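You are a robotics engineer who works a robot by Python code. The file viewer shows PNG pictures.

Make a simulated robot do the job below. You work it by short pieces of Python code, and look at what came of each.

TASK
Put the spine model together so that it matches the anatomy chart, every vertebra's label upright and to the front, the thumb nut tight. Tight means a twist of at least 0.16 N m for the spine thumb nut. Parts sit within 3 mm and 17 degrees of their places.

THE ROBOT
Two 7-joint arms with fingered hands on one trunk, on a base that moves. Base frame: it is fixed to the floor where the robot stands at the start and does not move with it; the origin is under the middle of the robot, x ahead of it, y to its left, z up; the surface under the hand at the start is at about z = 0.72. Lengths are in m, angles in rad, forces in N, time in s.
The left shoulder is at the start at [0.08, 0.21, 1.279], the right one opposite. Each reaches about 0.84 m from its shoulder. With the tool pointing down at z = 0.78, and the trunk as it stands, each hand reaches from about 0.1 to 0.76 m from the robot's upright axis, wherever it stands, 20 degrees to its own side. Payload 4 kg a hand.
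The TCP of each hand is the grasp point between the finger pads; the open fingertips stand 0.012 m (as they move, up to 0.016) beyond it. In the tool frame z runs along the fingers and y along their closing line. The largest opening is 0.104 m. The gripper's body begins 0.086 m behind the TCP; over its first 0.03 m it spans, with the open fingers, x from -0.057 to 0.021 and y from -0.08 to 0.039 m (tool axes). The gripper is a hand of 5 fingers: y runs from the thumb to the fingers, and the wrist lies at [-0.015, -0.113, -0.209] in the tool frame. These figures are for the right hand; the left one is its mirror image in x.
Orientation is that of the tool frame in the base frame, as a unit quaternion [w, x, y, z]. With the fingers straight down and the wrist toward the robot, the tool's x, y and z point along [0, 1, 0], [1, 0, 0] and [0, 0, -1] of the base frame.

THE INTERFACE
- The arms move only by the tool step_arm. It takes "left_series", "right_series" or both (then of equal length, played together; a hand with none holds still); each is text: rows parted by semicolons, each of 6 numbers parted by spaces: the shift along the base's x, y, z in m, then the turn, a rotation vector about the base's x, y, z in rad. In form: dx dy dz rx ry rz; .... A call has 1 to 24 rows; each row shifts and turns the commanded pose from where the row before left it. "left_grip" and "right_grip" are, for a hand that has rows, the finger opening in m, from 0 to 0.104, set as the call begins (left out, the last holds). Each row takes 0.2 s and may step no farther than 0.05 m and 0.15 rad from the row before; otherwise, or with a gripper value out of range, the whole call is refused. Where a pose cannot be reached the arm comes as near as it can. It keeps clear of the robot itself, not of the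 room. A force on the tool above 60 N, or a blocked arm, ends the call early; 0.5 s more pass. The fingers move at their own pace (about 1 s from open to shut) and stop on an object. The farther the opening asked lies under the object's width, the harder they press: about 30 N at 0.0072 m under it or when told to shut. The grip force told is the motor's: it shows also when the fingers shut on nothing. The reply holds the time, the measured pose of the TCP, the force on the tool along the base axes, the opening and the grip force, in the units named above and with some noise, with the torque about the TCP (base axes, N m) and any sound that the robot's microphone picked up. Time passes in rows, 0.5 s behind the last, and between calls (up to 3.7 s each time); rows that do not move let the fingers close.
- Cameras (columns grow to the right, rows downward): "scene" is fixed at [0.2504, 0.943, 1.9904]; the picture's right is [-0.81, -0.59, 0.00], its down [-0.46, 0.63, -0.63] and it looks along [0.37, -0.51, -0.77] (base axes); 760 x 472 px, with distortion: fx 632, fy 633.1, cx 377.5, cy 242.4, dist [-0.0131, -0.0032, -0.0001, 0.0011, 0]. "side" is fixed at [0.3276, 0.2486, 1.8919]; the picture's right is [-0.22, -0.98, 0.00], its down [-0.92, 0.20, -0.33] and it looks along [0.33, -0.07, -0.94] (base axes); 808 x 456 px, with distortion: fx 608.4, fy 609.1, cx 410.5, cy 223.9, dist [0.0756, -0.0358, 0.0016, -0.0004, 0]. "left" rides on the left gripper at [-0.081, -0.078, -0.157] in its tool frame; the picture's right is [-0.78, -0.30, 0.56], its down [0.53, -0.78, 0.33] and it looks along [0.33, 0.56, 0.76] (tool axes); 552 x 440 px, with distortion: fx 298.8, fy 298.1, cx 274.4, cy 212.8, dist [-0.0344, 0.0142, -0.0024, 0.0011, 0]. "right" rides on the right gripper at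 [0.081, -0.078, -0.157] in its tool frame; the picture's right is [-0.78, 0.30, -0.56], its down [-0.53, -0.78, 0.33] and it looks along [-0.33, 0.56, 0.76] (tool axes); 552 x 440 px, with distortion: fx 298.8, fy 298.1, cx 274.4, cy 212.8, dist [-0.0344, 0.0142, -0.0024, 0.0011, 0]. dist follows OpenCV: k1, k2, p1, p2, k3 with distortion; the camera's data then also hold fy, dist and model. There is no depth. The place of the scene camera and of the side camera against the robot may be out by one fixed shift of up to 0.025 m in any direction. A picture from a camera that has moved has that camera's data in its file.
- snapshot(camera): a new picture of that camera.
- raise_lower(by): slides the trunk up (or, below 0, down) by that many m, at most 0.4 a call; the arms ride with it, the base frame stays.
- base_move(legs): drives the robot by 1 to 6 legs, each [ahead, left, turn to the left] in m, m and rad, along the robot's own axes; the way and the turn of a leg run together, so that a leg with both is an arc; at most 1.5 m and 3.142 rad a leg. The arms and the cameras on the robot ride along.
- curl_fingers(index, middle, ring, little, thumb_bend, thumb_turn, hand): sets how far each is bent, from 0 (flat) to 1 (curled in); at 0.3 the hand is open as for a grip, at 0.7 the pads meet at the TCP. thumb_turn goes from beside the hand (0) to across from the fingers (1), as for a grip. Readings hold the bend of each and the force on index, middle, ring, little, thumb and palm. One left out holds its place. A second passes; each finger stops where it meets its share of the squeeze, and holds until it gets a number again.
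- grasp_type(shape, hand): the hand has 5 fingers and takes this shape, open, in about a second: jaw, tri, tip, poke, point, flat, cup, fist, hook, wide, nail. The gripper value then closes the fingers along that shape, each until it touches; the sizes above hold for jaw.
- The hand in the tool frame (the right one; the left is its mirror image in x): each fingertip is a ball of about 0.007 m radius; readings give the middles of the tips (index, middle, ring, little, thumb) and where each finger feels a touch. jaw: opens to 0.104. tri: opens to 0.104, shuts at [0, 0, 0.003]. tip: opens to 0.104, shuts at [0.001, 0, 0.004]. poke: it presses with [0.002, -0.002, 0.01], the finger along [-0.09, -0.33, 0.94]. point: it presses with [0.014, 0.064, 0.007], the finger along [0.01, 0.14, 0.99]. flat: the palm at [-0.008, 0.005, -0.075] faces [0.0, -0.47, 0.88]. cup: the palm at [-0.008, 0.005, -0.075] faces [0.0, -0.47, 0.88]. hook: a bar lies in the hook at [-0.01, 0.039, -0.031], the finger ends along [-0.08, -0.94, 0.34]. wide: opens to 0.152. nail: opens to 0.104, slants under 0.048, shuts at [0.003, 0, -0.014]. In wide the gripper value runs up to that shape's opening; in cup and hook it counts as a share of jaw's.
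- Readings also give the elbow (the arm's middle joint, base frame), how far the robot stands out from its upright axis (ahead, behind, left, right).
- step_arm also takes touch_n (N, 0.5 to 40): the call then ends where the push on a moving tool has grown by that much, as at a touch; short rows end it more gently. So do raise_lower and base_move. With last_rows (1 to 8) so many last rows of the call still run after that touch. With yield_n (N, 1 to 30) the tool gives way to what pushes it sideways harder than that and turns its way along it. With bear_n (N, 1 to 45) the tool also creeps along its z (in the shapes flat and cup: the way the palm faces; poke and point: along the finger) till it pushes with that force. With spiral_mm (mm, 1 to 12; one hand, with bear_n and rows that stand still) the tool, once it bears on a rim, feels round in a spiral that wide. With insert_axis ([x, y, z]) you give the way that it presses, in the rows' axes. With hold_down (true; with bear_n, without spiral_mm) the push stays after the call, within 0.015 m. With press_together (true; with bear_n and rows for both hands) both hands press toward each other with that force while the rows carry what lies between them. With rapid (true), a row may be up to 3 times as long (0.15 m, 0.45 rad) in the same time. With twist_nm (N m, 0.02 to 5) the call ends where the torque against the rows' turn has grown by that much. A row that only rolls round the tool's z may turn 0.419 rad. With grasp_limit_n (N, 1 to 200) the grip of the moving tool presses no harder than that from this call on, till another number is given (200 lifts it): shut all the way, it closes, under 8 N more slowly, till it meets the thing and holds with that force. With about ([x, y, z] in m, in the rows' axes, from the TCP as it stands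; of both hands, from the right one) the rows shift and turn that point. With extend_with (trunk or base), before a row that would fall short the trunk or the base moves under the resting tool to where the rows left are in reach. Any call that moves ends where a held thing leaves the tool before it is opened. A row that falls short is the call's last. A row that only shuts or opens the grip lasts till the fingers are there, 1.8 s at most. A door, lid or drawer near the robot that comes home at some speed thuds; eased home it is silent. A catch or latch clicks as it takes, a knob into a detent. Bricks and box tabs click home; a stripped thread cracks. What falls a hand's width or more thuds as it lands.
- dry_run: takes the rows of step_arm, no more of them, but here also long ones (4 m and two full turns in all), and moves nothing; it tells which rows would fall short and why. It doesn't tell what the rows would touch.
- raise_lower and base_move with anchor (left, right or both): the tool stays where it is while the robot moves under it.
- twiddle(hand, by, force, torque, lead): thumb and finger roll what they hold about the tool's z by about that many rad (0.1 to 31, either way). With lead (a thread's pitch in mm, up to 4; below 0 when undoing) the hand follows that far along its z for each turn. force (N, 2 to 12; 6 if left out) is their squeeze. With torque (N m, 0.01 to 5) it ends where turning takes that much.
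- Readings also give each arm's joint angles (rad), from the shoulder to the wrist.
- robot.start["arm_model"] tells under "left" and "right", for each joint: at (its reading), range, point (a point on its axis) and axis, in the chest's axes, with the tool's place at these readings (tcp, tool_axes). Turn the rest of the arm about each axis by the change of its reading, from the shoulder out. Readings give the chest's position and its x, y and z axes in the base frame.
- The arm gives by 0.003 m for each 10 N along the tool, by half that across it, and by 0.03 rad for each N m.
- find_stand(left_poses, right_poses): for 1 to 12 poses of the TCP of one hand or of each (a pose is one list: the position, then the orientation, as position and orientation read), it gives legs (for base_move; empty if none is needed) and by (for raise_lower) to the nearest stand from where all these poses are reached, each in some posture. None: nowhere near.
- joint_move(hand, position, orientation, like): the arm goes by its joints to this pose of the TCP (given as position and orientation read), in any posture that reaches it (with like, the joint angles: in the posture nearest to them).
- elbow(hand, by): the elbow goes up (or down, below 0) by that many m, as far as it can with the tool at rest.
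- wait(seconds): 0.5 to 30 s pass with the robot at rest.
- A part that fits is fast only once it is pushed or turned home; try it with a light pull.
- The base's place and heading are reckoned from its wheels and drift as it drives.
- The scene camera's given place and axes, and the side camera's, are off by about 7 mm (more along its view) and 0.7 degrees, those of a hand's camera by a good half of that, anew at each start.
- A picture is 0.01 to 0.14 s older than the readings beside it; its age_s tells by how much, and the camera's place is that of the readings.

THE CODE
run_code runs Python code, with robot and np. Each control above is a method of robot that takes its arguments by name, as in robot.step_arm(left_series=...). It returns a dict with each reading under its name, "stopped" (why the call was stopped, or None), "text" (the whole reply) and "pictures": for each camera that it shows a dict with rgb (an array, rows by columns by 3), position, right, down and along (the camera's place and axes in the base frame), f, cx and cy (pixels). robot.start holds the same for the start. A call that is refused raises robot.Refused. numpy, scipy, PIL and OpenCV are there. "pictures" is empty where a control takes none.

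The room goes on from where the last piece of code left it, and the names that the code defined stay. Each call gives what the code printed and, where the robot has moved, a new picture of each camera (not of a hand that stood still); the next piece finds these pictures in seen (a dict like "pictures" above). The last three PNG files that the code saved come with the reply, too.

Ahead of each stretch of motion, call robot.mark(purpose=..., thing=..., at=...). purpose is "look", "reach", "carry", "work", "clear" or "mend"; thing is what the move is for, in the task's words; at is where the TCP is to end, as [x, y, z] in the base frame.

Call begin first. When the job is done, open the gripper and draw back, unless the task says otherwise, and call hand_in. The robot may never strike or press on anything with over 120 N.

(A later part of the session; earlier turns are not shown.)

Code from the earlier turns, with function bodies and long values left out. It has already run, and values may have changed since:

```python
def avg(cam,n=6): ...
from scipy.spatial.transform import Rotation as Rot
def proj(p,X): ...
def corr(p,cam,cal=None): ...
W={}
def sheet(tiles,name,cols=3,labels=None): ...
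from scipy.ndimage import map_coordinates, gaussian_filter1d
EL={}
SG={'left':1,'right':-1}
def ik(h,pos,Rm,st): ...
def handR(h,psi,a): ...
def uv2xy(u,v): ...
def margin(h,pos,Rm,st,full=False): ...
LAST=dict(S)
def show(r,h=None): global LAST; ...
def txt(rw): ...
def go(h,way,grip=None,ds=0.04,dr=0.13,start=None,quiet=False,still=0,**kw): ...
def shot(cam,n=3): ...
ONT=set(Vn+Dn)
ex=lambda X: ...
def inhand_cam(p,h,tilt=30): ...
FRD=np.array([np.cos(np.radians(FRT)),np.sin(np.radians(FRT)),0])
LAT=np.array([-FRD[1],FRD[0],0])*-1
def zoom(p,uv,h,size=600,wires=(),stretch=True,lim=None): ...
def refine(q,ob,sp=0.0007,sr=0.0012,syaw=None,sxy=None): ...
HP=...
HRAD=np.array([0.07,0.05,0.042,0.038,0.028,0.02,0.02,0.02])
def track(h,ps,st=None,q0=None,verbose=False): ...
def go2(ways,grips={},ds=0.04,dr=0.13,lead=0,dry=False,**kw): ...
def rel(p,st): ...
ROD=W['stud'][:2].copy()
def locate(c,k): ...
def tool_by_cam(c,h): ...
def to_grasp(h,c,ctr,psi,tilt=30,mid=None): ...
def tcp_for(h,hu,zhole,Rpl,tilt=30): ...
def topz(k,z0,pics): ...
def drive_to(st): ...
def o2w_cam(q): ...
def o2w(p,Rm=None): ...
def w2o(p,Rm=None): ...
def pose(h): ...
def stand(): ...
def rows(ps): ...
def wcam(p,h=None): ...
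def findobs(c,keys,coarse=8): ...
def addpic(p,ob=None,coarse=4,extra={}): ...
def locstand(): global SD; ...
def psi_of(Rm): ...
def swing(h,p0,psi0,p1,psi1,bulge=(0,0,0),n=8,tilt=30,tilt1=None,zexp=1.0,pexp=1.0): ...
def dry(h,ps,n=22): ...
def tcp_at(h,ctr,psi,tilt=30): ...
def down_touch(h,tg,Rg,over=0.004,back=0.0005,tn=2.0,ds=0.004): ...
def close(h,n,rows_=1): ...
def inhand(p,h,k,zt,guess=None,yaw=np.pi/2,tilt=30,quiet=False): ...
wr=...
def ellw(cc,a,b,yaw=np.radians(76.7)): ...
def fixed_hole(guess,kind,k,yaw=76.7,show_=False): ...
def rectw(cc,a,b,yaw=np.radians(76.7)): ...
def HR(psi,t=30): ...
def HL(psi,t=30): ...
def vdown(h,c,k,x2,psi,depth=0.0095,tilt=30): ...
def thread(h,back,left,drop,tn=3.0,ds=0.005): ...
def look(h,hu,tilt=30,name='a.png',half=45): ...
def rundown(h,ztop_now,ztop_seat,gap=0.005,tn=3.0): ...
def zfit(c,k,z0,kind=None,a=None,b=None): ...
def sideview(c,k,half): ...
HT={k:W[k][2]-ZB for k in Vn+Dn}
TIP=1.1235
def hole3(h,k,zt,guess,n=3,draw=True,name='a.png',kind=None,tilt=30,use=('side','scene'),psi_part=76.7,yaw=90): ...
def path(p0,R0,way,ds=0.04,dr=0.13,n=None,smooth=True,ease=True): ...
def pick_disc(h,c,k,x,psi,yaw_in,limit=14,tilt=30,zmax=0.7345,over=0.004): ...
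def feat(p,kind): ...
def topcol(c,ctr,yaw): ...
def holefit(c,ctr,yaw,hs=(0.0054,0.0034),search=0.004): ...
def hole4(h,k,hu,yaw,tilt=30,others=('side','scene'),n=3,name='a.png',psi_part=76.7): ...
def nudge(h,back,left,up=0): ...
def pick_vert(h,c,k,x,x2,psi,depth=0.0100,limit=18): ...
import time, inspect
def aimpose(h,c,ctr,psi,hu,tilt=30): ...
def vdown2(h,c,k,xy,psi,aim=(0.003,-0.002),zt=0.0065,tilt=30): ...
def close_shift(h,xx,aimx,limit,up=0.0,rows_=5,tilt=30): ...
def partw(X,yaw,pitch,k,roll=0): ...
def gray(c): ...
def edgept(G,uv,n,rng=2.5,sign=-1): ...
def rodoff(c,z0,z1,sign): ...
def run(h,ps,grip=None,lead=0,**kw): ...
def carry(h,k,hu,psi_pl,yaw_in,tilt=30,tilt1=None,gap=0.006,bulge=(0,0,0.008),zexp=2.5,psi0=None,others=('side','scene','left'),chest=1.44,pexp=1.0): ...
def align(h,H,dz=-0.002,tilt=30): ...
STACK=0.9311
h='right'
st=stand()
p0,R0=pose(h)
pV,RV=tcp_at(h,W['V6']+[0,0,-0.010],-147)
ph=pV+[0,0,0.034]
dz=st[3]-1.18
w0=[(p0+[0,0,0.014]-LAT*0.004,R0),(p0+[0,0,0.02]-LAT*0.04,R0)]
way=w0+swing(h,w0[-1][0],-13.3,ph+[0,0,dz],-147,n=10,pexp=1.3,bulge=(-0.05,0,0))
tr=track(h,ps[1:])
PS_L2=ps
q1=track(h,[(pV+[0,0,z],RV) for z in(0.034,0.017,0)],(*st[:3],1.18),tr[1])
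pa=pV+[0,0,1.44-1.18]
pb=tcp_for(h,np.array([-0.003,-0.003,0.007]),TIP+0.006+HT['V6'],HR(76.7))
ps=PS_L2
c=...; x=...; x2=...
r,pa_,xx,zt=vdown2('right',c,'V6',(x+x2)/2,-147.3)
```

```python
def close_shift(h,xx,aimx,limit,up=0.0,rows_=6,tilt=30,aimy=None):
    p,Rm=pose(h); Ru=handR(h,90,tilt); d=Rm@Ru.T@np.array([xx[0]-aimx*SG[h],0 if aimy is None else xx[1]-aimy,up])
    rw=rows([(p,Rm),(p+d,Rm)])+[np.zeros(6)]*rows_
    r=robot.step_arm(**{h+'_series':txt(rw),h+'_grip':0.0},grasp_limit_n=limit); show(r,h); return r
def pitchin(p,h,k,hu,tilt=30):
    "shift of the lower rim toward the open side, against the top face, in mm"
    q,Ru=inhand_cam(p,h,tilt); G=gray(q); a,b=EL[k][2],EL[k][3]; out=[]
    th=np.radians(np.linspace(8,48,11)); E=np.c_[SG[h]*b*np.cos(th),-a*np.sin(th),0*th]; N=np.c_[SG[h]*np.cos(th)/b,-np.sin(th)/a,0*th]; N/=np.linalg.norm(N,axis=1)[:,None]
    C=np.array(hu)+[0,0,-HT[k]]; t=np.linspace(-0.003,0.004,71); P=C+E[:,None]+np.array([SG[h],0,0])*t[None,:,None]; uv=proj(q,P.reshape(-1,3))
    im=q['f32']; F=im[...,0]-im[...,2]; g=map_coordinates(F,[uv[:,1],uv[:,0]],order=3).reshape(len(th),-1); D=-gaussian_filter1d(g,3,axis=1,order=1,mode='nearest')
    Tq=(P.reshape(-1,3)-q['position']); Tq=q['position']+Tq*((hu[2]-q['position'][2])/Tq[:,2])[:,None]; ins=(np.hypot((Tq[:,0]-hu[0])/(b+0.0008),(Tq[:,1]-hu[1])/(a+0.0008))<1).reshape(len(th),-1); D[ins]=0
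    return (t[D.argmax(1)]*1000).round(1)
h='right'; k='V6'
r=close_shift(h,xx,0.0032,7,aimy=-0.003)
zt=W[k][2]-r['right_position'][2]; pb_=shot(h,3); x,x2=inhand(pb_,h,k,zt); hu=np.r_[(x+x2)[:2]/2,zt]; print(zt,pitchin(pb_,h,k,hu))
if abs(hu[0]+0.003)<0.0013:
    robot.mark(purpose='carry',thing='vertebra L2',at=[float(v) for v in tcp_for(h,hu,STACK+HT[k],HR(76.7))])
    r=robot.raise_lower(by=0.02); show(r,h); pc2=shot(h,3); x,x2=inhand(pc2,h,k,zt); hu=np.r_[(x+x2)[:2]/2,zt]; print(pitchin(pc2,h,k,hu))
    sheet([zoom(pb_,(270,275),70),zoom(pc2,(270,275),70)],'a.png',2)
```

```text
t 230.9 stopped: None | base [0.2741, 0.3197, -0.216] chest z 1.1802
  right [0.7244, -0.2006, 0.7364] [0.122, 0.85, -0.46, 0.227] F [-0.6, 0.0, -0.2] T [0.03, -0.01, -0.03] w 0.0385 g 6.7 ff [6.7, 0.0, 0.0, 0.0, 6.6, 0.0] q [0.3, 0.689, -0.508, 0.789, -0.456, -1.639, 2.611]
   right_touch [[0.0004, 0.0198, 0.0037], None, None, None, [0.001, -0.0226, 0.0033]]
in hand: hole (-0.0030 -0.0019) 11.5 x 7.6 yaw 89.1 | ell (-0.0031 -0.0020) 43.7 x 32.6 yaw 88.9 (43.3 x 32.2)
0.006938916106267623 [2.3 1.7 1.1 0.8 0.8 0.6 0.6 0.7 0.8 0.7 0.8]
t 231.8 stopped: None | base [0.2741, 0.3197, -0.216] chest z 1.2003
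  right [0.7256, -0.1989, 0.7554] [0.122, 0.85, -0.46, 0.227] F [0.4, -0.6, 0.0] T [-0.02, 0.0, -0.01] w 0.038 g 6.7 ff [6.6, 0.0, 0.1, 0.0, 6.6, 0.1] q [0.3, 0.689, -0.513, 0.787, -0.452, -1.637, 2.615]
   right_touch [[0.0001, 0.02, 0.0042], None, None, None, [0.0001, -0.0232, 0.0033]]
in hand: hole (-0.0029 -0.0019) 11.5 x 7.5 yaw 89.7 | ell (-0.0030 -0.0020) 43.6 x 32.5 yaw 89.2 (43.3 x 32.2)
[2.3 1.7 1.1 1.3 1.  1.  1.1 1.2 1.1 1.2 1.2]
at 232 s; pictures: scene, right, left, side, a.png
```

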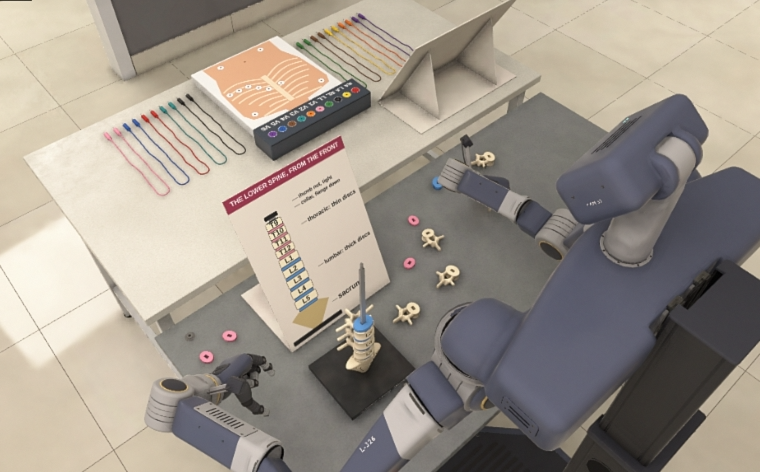

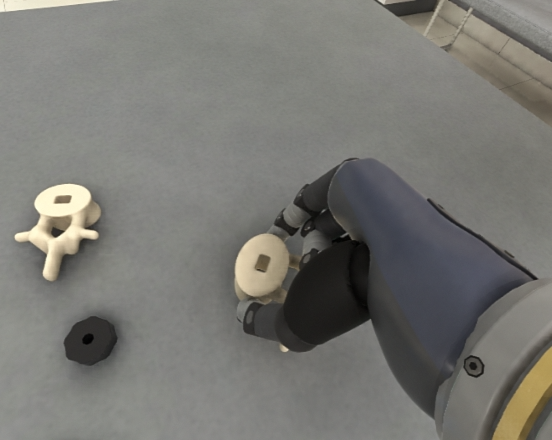

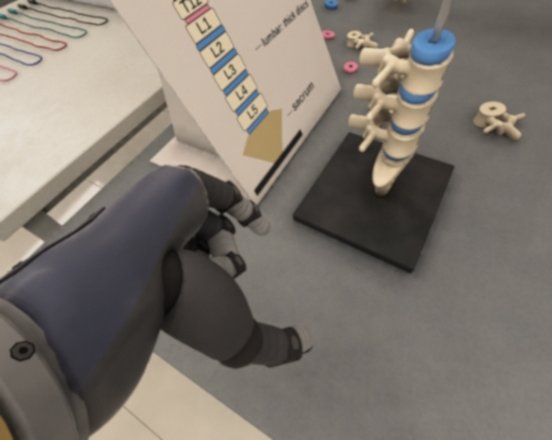

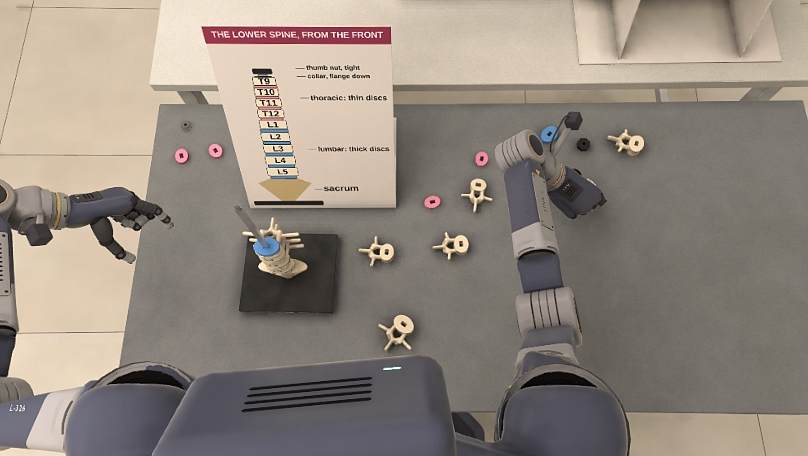

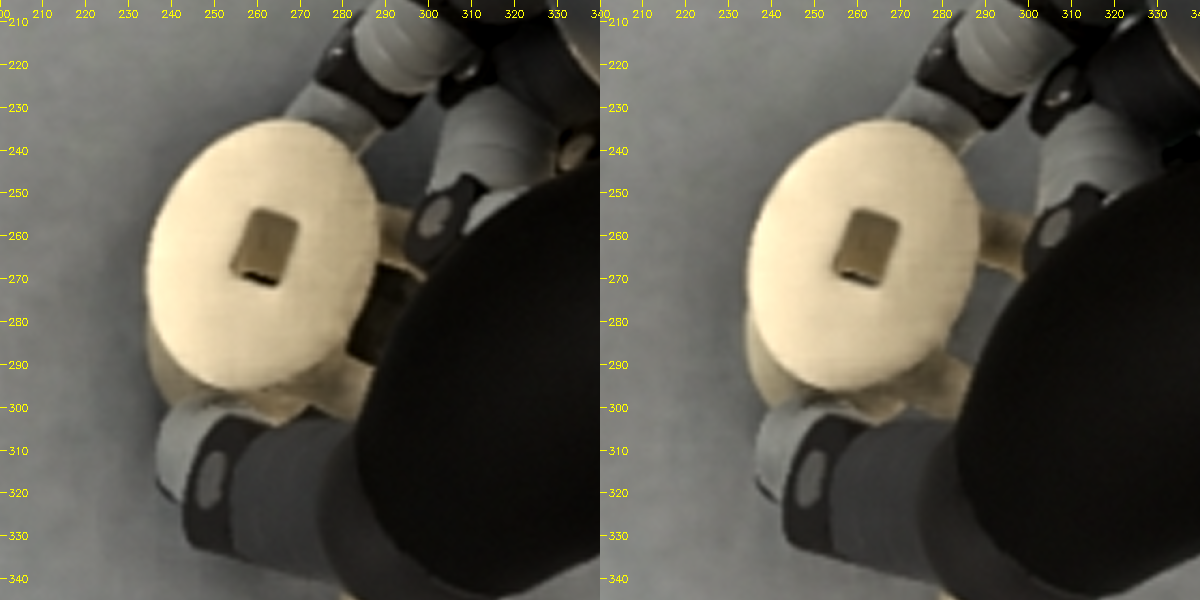

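```python
def carry2(h,k,hu,psi0,psi_pl,ref,bulge,pexp=1.0,zexp=2.5,tilt=30,n=14,chest=1.44,gap=0.006,others=('side','scene','left'),cfgB=True):
    if abs(chest-LAST['chest position'][2])>0.005:
        r=robot.raise_lower(by=float(chest-LAST['chest position'][2])); show(r,h)
        if r['stopped']: return None
    p_=shot(h,2); x,x2=inhand(p_,h,k,hu[2],tilt=tilt); xx=(x+x2)/2; print(pitchin(p_,h,k,np.r_[xx[:2],hu[2]],tilt))
    if np.linalg.norm(xx[:2]-hu[:2])>0.0013: print('SHIFTED'); sheet([zoom(p_,(270,275),60)],'a.png',1); return None
    hu=np.r_[xx[:2],hu[2]]; ONT.discard(k); psp=psi_pl-(np.degrees(xx[4])-90)
    pa,Ra=pose(h); pb=tcp_for(h,hu,TIP+gap+HT[k],handR(h,psp,tilt),tilt)
    ps=path(pa,Ra,swing(h,pa,psi0,pb,psp,n=n,zexp=zexp,bulge=bulge,tilt=tilt,pexp=pexp),0.046,0.145); m=min(24,len(ps)-6); print(len(ps),'rows; pause after',m)
    r=run(h,ps[:m+1])
    if r['stopped']: return None
    p_=shot(h,3); x,x2=inhand(p_,h,k,hu[2],tilt=tilt); xx=(x+x2)/2; pv=pitchin(p_,h,k,np.r_[xx[:2],hu[2]],tilt); print(pv); sheet([zoom(p_,(270,275),60)],'a.png',1)
    return dict(ps=ps[m:],hu=np.r_[xx[:2],hu[2]],pitch=np.degrees((np.median(pv[3:])-ref)/1000/HT[k]),psp=psi_pl-(np.degrees(xx[4])-90))
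C2=carry2('right','V6',hu,-147.3,76.7,0.7,(-0.15,-0.03,0.008),pexp=0.8); print(C2 and (C2['pitch'],C2['psp'],len(C2['ps'])))
```

```text
t 235.4 stopped: None | base [0.2741, 0.3197, -0.216] chest z 1.4393
  right [0.7258, -0.1989, 0.9952] [0.123, 0.85, -0.46, 0.227] F [0.7, 0.1, -0.5] T [0.01, 0.02, -0.04] w 0.0383 g 7.1 ff [6.6, 0.1, 0.0, 0.0, 6.7, 0.1] q [0.305, 0.689, -0.52, 0.791, -0.449, -1.641, 2.616]
   right_touch [[0.0, 0.0196, 0.0039], None, None, None, [0.001, -0.0232, 0.003]]
in hand: hole (-0.0029 -0.0012) 10.0 x 7.3 yaw 89.6 | ell (-0.0030 -0.0019) 43.7 x 32.3 yaw 89.5 (43.3 x 32.2)
[2.3 1.7 1.1 1.1 1.1 1.1 1.3 1.1 1.1 1.4 1.6]
31 rows; pause after 24
t 240.8 stopped: None | base [0.2741, 0.3197, -0.216] chest z 1.4412
  right [0.684, 0.3573, 1.1503] [-0.236, 0.42, 0.87, 0.11] F [0.5, -0.9, -0.2] T [-0.02, 0.0, 0.03] w 0.0382 g 6.5 ff [6.6, 0.0, 0.1, 0.1, 6.6, 0.0] q [0.223, 0.7, -1.033, 1.6, 1.038, -1.232, 0.232]
   right_touch [[-0.0005, 0.0205, 0.0036], None, None, None, [0.0001, -0.0223, 0.0029]]
in hand: hole (-0.0030 -0.0017) 11.5 x 7.2 yaw 89.8 | ell (-0.0031 -0.0017) 43.6 x 32.3 yaw 91.3 (43.3 x 32.2)
[2.3 1.8 1.6 1.7 1.6 1.9 1.5 1.2 1.2 1.2 1.1]
(np.float64(1.4697651836138115), np.float64(76.18825097603104), 7)
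at 241 s; pictures: scene, right, left, side, a.png
```

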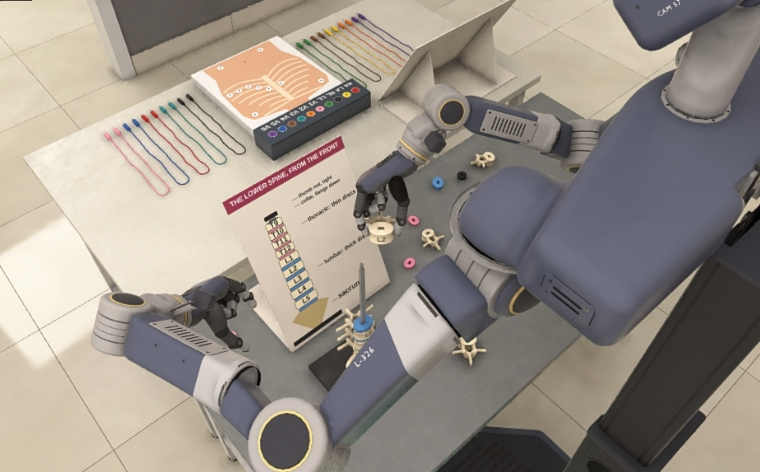

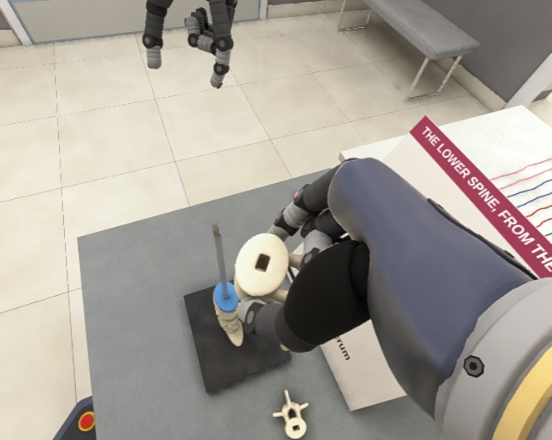

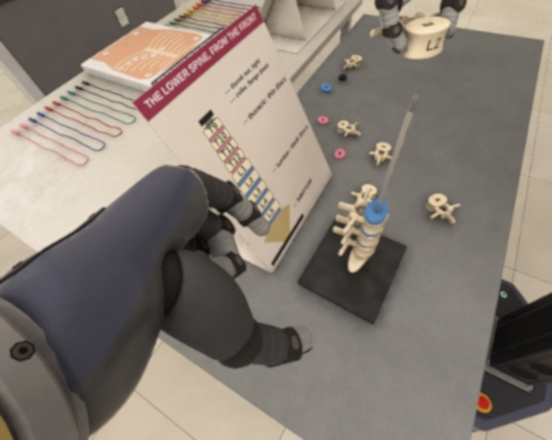

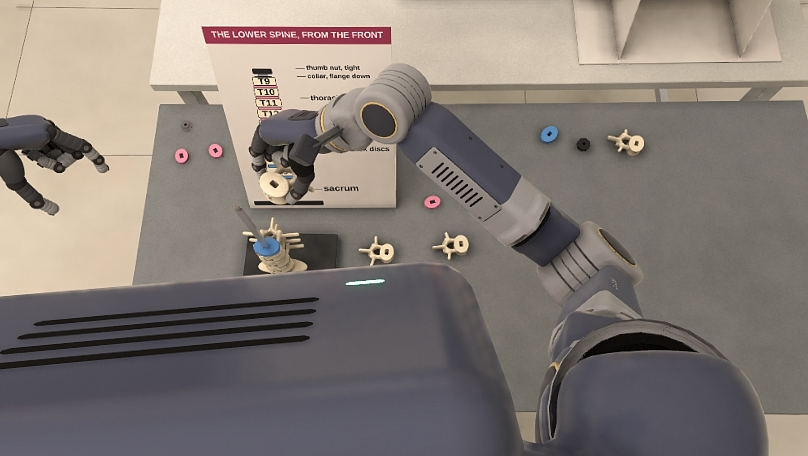

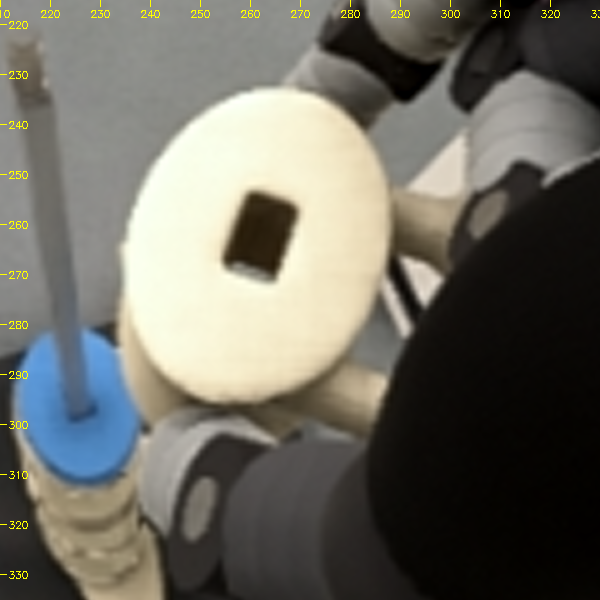

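```python
def finish(h,k,C2,tilt0,tilt1,gap=0.006,others=('side','scene','left'),off=(0,0)):
    hu=handR(h,90,tilt1)@handR(h,90,tilt0).T@C2['hu']; Rp=handR(h,C2['psp'],tilt1); pb=tcp_for(h,hu,TIP+gap+HT[k],Rp,tilt1)-FRD*off[0]/1000+LAT*off[1]/1000
    ps=C2['ps']; n=len(ps)-1; dp=pb-ps[-1][0]; dR=Rot.from_matrix(Rp@ps[-1][1].T).as_rotvec(); p0,R0=pose(h)
    way=[(p+dp*i/n,Rot.from_rotvec(dR*i/n).as_matrix()@Rm) for i,(p,Rm) in enumerate(ps)][1:]
    r=go(h,way,ds=0.04,dr=0.13)
    return None if r['stopped'] else hole4(h,k,hu,90,tilt=tilt1,others=others)
def wires4(h,k,X,name='b.png',o='left'):
    ps_=corr(avg('side',6),'side'); pc_=corr(avg('scene',6),'scene'); pl_=wcam(shot(o,4)); pl_,_=refine(pl_,findobs(pl_,ONT,3)); pr_=wcam(shot(h,3)); w_=partw(X,76.7,0,k)+wr; C=X-[0,0,HT[k]/2]
    sheet([zoom(ps_,proj(ps_,C)[0],28,wires=w_),zoom(pc_,proj(pc_,C)[0],22,wires=w_),zoom(pl_,proj(pl_,C)[0],45,wires=w_),zoom(pr_,proj(pr_,C)[0],50,wires=w_)],name,2)
TL=28.3; H=finish('right','V6',C2,30,TL); wires4('right','V6',H['X'])
```

```text
t 242.9 stopped: None | base [0.2741, 0.3197, -0.216] chest z 1.4419
  right [0.6793, 0.4202, 1.1469] [-0.243, 0.113, 0.963, 0.03] F [0.4, -0.2, 0.0] T [0.0, 0.02, 0.03] w 0.0351 g 7.3 ff [6.4, 0.1, 0.1, 0.0, 6.3, 0.0] q [-0.169, 1.0, -0.962, 1.038, 1.496, -1.377, -0.443]
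   right_touch [[0.0004, 0.0214, 0.005], None, None, None, [0.0019, -0.0214, 0.0045]]
in hand (-0.0040 -0.0009) 11.9 x 8.0 yaw 88.9 e0.07 | by hand cam: back,left [-2.2  0.2] z 1.1539 yaw off -1.6 []
    side [-0.6  0.2] score 80 e0.09
    scene [-1.4 -0.2] score 75 e0.12
    left [-1.5 -1.1] score 86 e0.15
ALL back,left [-1.6 -0. ] z 1.1545
at 243 s; pictures: scene, right, side, b.png
```

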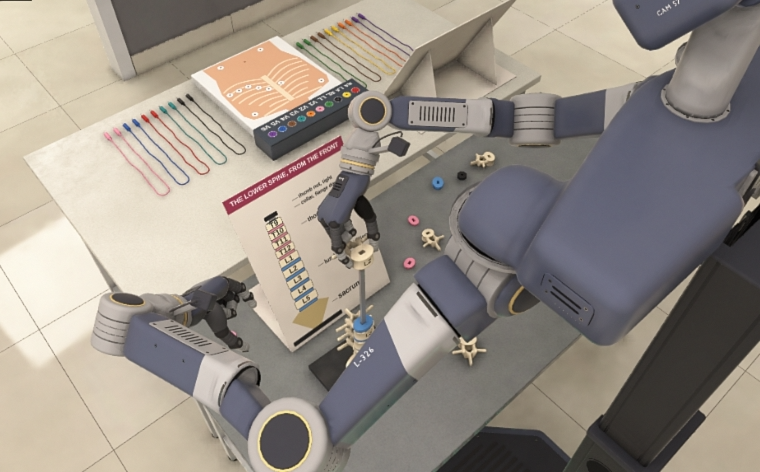

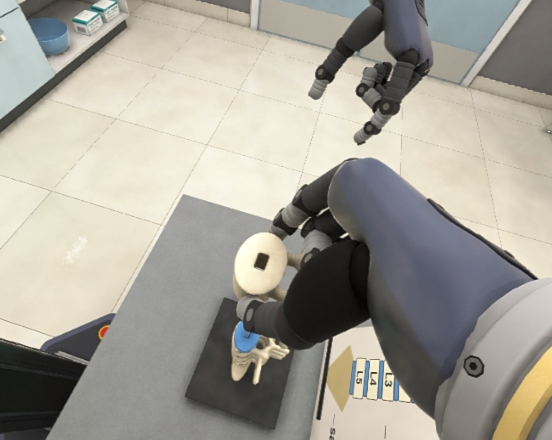

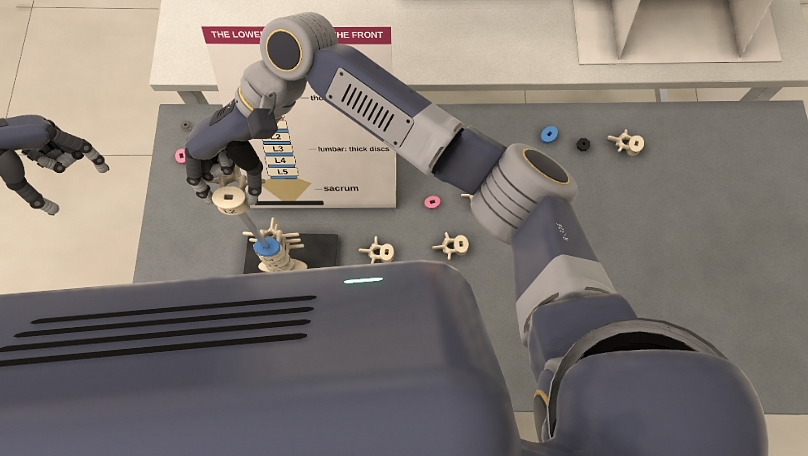

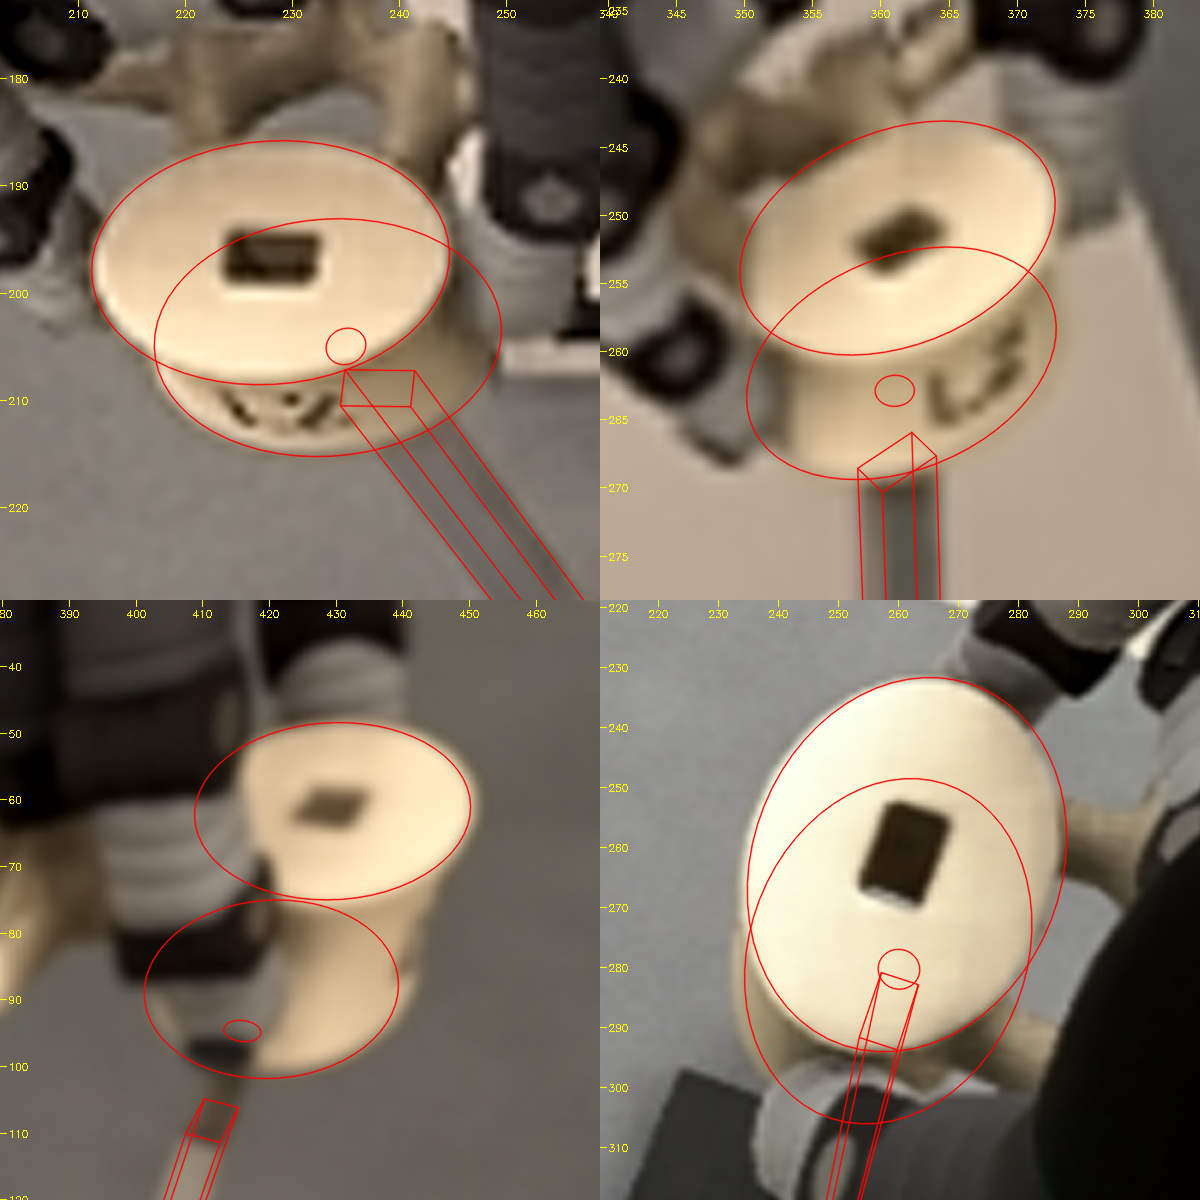

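```python
def thread2(h,H,drop=0.042,gain=0.7,aim=(0,0),tn=3,tilt=30):
    p,Rm=pose(h); d=(FRD*(H['off'][0]-aim[0])-LAT*(H['off'][1]-aim[1]))/1000*gain
    r=go(h,[(p+d+[0,0,-0.001],Rm),(p+d+[0,0,-drop],Rm)],ds=0.005,touch_n=tn); print('down',p[2]-r[h+'_position'][2]); return r,look(h,H['hu'],tilt=tilt)
H['off'][0]-=0.5; r=align('right',H); H=hole4('right','V6',H['hu'],90,tilt=TL,others=('side','scene','left'))
if -0.3<H['off'][0]<1.3 and abs(H['off'][1])<1.4: r,hw=thread2('right',H,aim=(0.5,0),tilt=TL)
```

```text
t 243.4 stopped: None | base [0.2741, 0.3197, -0.216] chest z 1.4419
  right [0.6809, 0.4183, 1.1458] [-0.243, 0.114, 0.963, 0.031] F [0.6, -0.8, 0.0] T [-0.03, -0.04, 0.01] w 0.0351 g 7.3 ff [6.4, 0.1, 0.1, 0.1, 6.3, 0.0] q [-0.169, 0.998, -0.96, 1.033, 1.494, -1.375, -0.449]
   right_touch [[0.0014, 0.0211, 0.005], None, None, None, [0.0008, -0.0216, 0.0036]]
in hand (-0.0040 -0.0010) 11.9 x 7.9 yaw 88.6 e0.08 | by hand cam: back,left [-0.7 -1.3] z 1.1527 yaw off -2.0 []
    side [ 0.7 -0.4] score 80 e0.07
    scene [-0.6 -0.3] score 77 e0.08
    left [-0.4 -1.1] score 88 e0.10
ALL back,left [-0.3 -0.7] z 1.1528
at 243 s; pictures: scene, side
```

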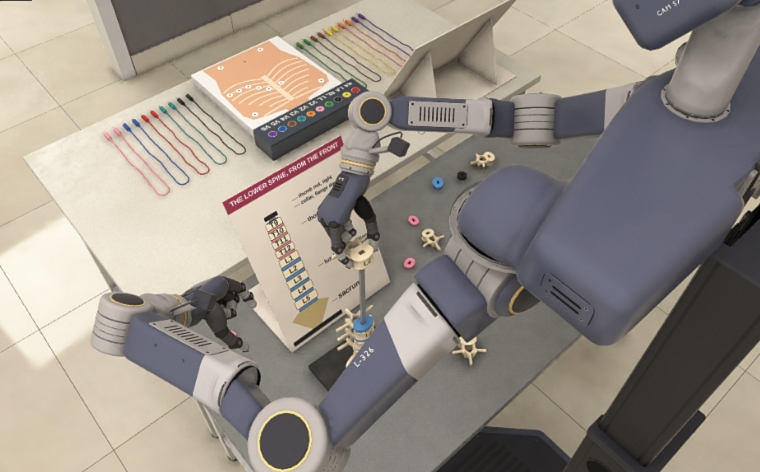

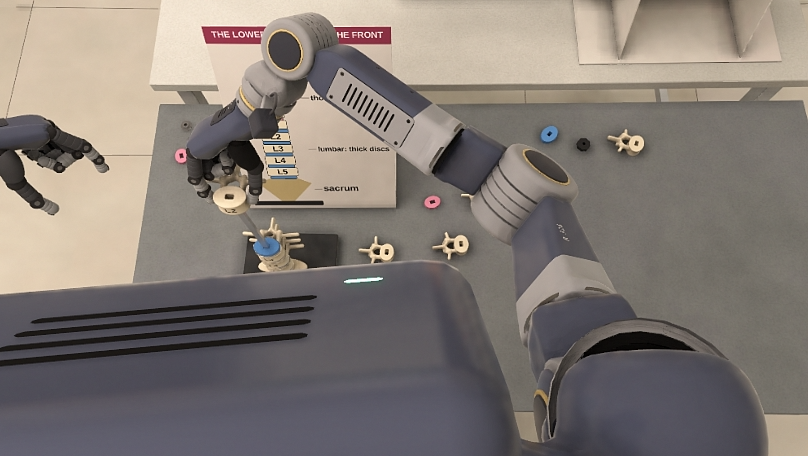

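```python
r,hw=thread2('right',H,gain=1.0,aim=(0.6,-0.2),tilt=TL)
```

```text
t 245.7 stopped: None | base [0.2741, 0.3197, -0.216] chest z 1.4419
  right [0.6828, 0.4191, 1.1043] [-0.243, 0.114, 0.963, 0.031] F [0.4, 0.6, 0.3] T [0.0, 0.0, 0.02] w 0.0348 g 7.1 ff [6.6, 0.1, 0.0, 0.0, 6.2, 0.1] q [-0.19, 0.942, -0.962, 0.956, 1.475, -1.328, -0.543]
   right_touch [[0.0007, 0.0207, 0.0046], None, None, None, [0.0018, -0.0222, 0.0032]]
down 0.04150000000000009
hole top [0.6782 0.4168 1.111 ] back,left mm [1.4 0. ]
at 246 s; pictures: scene, right, side, a.png
```

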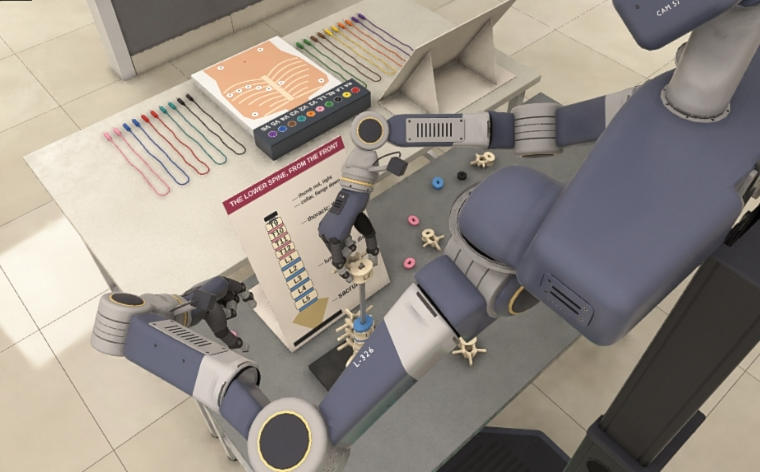

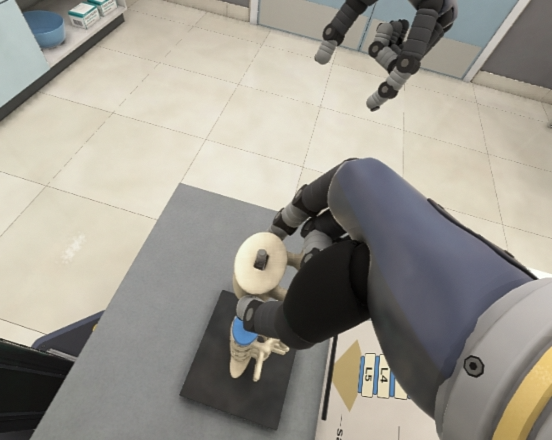

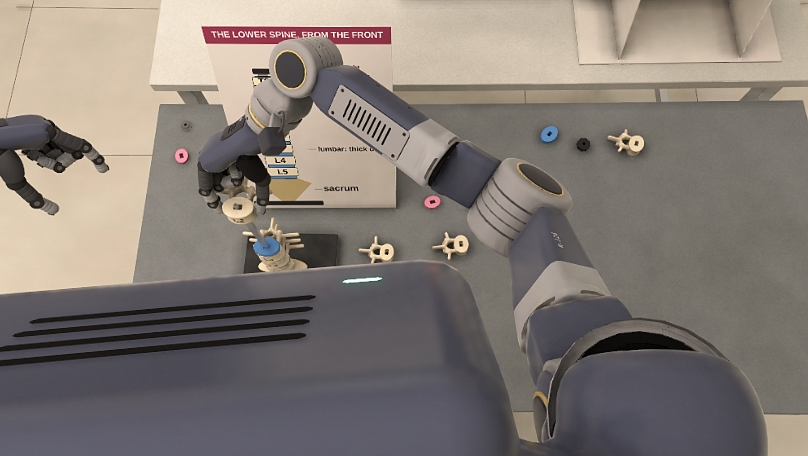

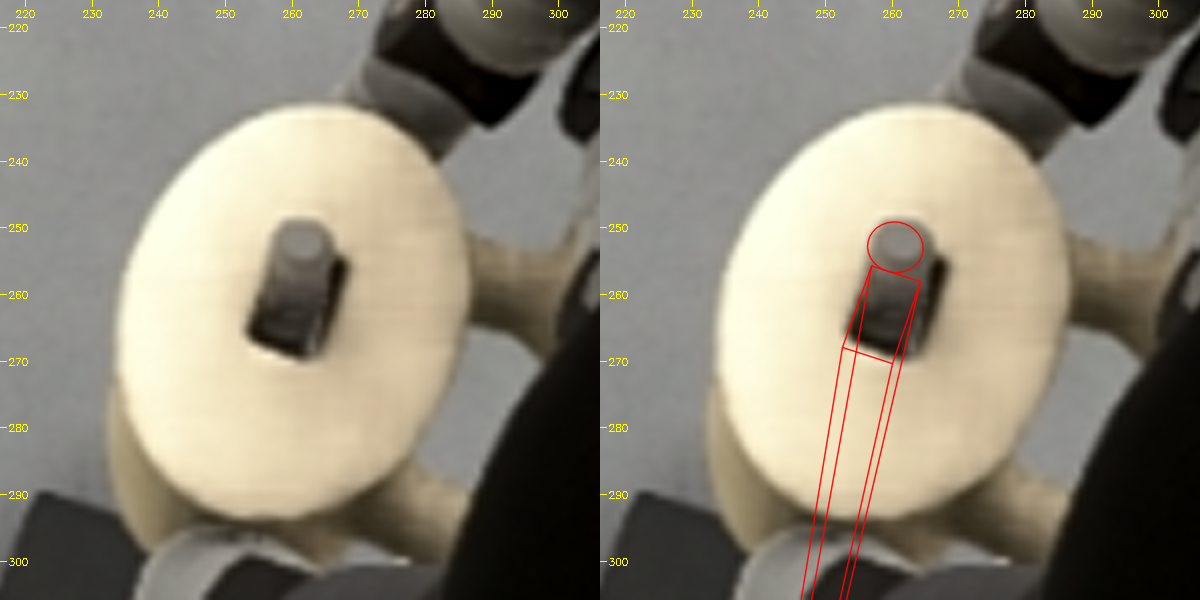

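```python
def seatpics(h,X,o='left'):
    pr0=wcam(shot(h,3)); pl_=wcam(shot(o,3)); pc0=corr(shot('scene',5),'scene')
    sheet([zoom(pr0,proj(pr0,X)[0],60),zoom(pl_,proj(pl_,X-[0,0,0.02])[0],55),zoom(pc0,proj(pc0,X-[0,0,0.02])[0],30)],'a.png',3)
r=rundown('right',hw[2],STACK+HT['V6'],tn=3)
seatpics('right',np.r_[ROD,STACK+HT['V6']])
st=stand()
for psi in (36,-144):
    pB,RB=tcp_at(h,np.r_[W['B3'][:2],0.7304],psi)
    for z in (1.1,1.15,1.2,1.25,1.3): print(psi,z,margin(h,pB,RB,(*st[:3],z),True))
```

```text
clearance at the seat [0.0175 0.1313 0.2276] other arm [0.1891 0.1936 0.245 ] chest then 1.2873543154673643
t 248.1 stopped: None | base [0.2741, 0.3197, -0.216] chest z 1.29
  right [0.6829, 0.4195, 0.9553] [-0.242, 0.114, 0.963, 0.03] F [0.3, 0.8, -0.3] T [0.01, -0.01, -0.01] w 0.0348 g 6.9 ff [6.9, 0.0, 0.0, 0.1, 5.9, 0.1] q [-0.182, 0.953, -0.986, 0.958, 1.496, -1.318, -0.539]
   right_touch [[0.0008, 0.021, 0.0048], None, None, None, [0.0027, -0.0214, 0.0031]]
t 249.2 stopped: the force on the tool changed by as much as was asked; the commanded pose is now the measured one | base [0.2741, 0.3197, -0.216] chest z 1.2873
  right [0.6837, 0.4192, 0.9508] [-0.243, 0.114, 0.963, 0.03] F [-0.4, -0.1, 0.4] T [0.0, -0.02, -0.04] w 0.0348 g 7.4 ff [6.8, 0.0, 0.1, 0.0, 6.6, 0.0] q [-0.185, 0.949, -0.977, 0.956, 1.489, -1.321, -0.541]
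   right_touch [[0.0009, 0.0213, 0.0051], None, None, None, [0.0017, -0.0218, 0.0038]]
top of part at 0.9574846006389031 expected 0.9564389161062677
36 1.1 -1
36 1.15 -1
36 1.2 -1
36 1.25 -1
36 1.3 -1
-144 1.1 -1
-144 1.15 -1
-144 1.2 -1
-144 1.25 -1
-144 1.3 -1
at 249 s; pictures: scene, right, left, side, a.png
```

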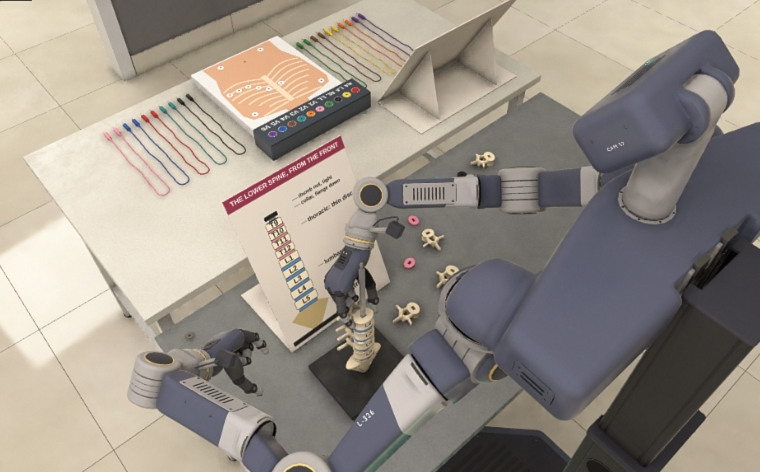

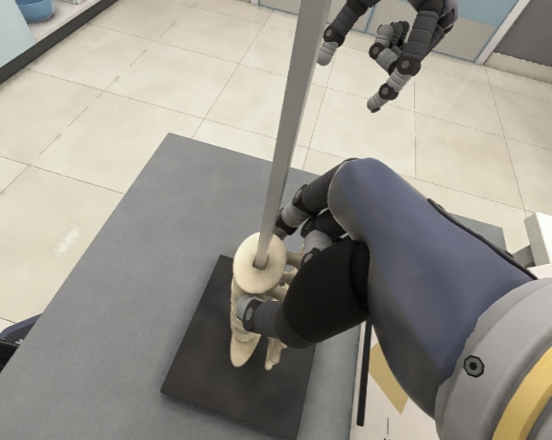

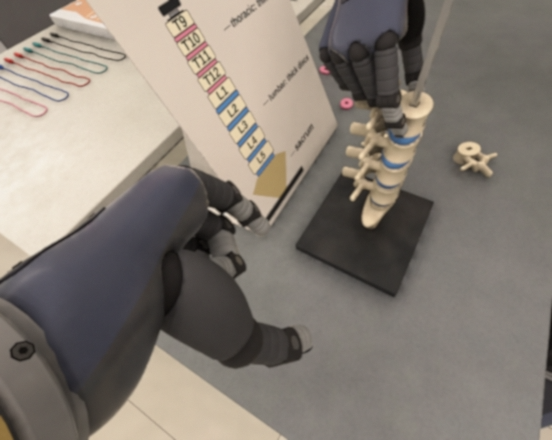

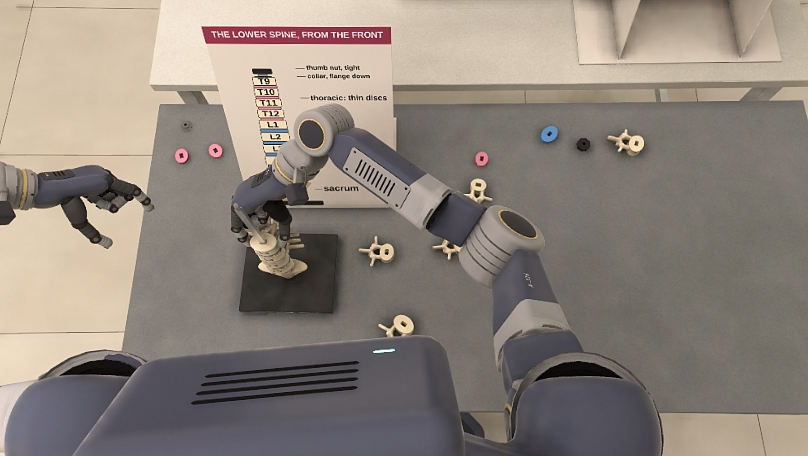

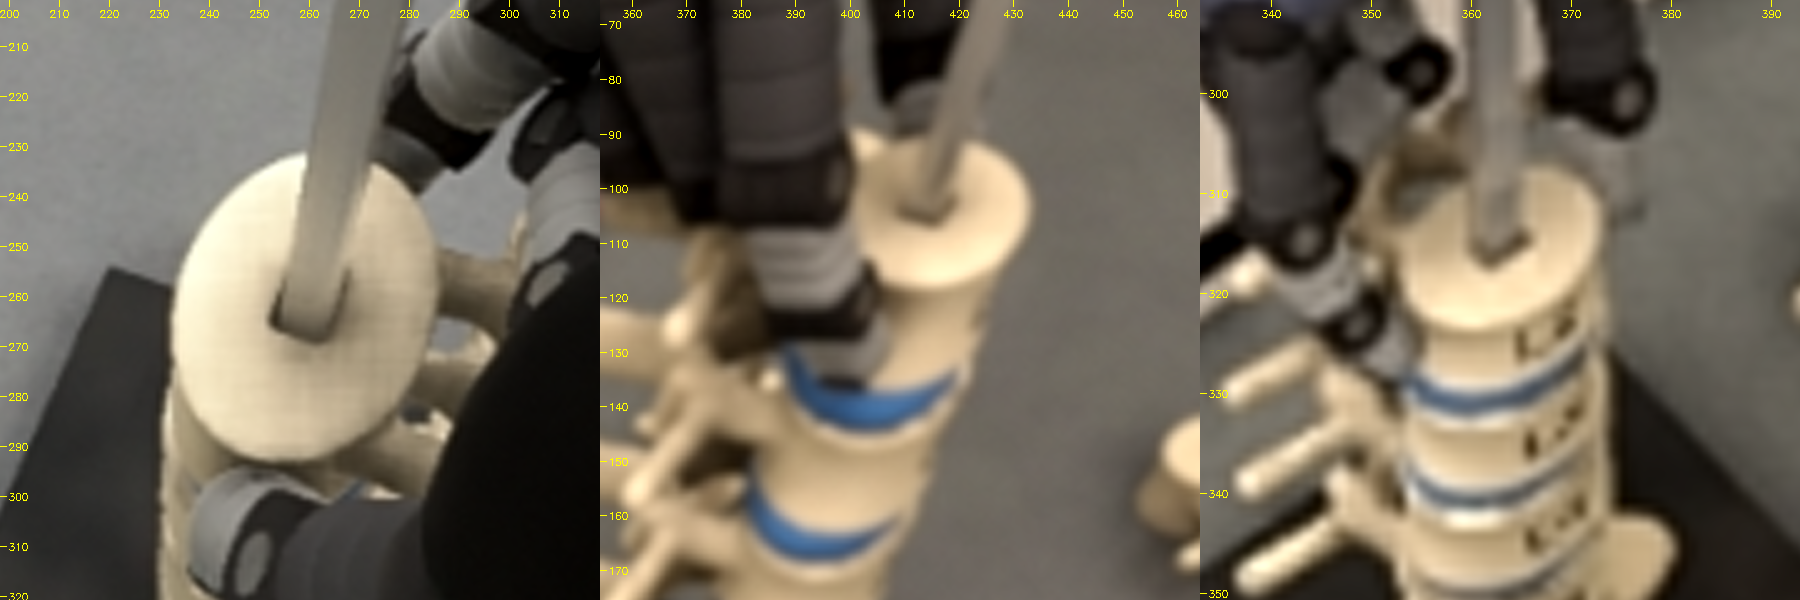

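```python
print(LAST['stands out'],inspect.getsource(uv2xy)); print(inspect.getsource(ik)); print(HP['right'],HRAD)
t0=time.time(); margin('right',pV,RV,st); print(time.time()-t0)
print({k:W[k] for k in W if k[0] not in 'VBP'})
```

```text
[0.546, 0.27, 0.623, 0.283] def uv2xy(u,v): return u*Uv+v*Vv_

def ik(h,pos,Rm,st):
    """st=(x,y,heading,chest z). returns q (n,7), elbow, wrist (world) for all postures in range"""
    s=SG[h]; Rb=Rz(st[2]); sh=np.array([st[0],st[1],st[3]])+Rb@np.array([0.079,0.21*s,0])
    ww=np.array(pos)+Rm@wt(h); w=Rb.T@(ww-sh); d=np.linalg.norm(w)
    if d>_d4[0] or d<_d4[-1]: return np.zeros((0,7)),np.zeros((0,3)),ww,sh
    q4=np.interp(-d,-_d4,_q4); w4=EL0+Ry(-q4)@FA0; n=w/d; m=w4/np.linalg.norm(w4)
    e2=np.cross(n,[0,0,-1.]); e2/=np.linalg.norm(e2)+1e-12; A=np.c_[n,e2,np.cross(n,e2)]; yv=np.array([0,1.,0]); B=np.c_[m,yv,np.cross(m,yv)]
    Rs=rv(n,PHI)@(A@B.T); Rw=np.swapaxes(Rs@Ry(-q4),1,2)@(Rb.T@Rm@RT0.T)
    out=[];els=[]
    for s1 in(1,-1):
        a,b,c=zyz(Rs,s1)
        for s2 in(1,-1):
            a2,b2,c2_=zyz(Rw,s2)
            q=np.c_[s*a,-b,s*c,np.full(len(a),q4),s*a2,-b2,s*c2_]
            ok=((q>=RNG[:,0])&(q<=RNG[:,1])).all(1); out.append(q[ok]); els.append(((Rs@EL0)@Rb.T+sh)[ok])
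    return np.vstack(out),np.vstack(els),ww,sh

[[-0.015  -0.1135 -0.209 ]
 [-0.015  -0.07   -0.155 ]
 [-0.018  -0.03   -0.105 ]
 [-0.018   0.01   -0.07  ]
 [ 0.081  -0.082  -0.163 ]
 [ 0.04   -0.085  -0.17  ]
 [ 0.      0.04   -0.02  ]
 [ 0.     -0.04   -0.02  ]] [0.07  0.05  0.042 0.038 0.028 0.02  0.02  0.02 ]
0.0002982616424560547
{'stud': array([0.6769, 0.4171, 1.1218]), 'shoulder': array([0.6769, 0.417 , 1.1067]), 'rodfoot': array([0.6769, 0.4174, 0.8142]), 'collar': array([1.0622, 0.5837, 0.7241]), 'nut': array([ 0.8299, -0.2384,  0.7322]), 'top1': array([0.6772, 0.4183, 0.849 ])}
at 249 s; pictures: none, as the robot has not moved
```

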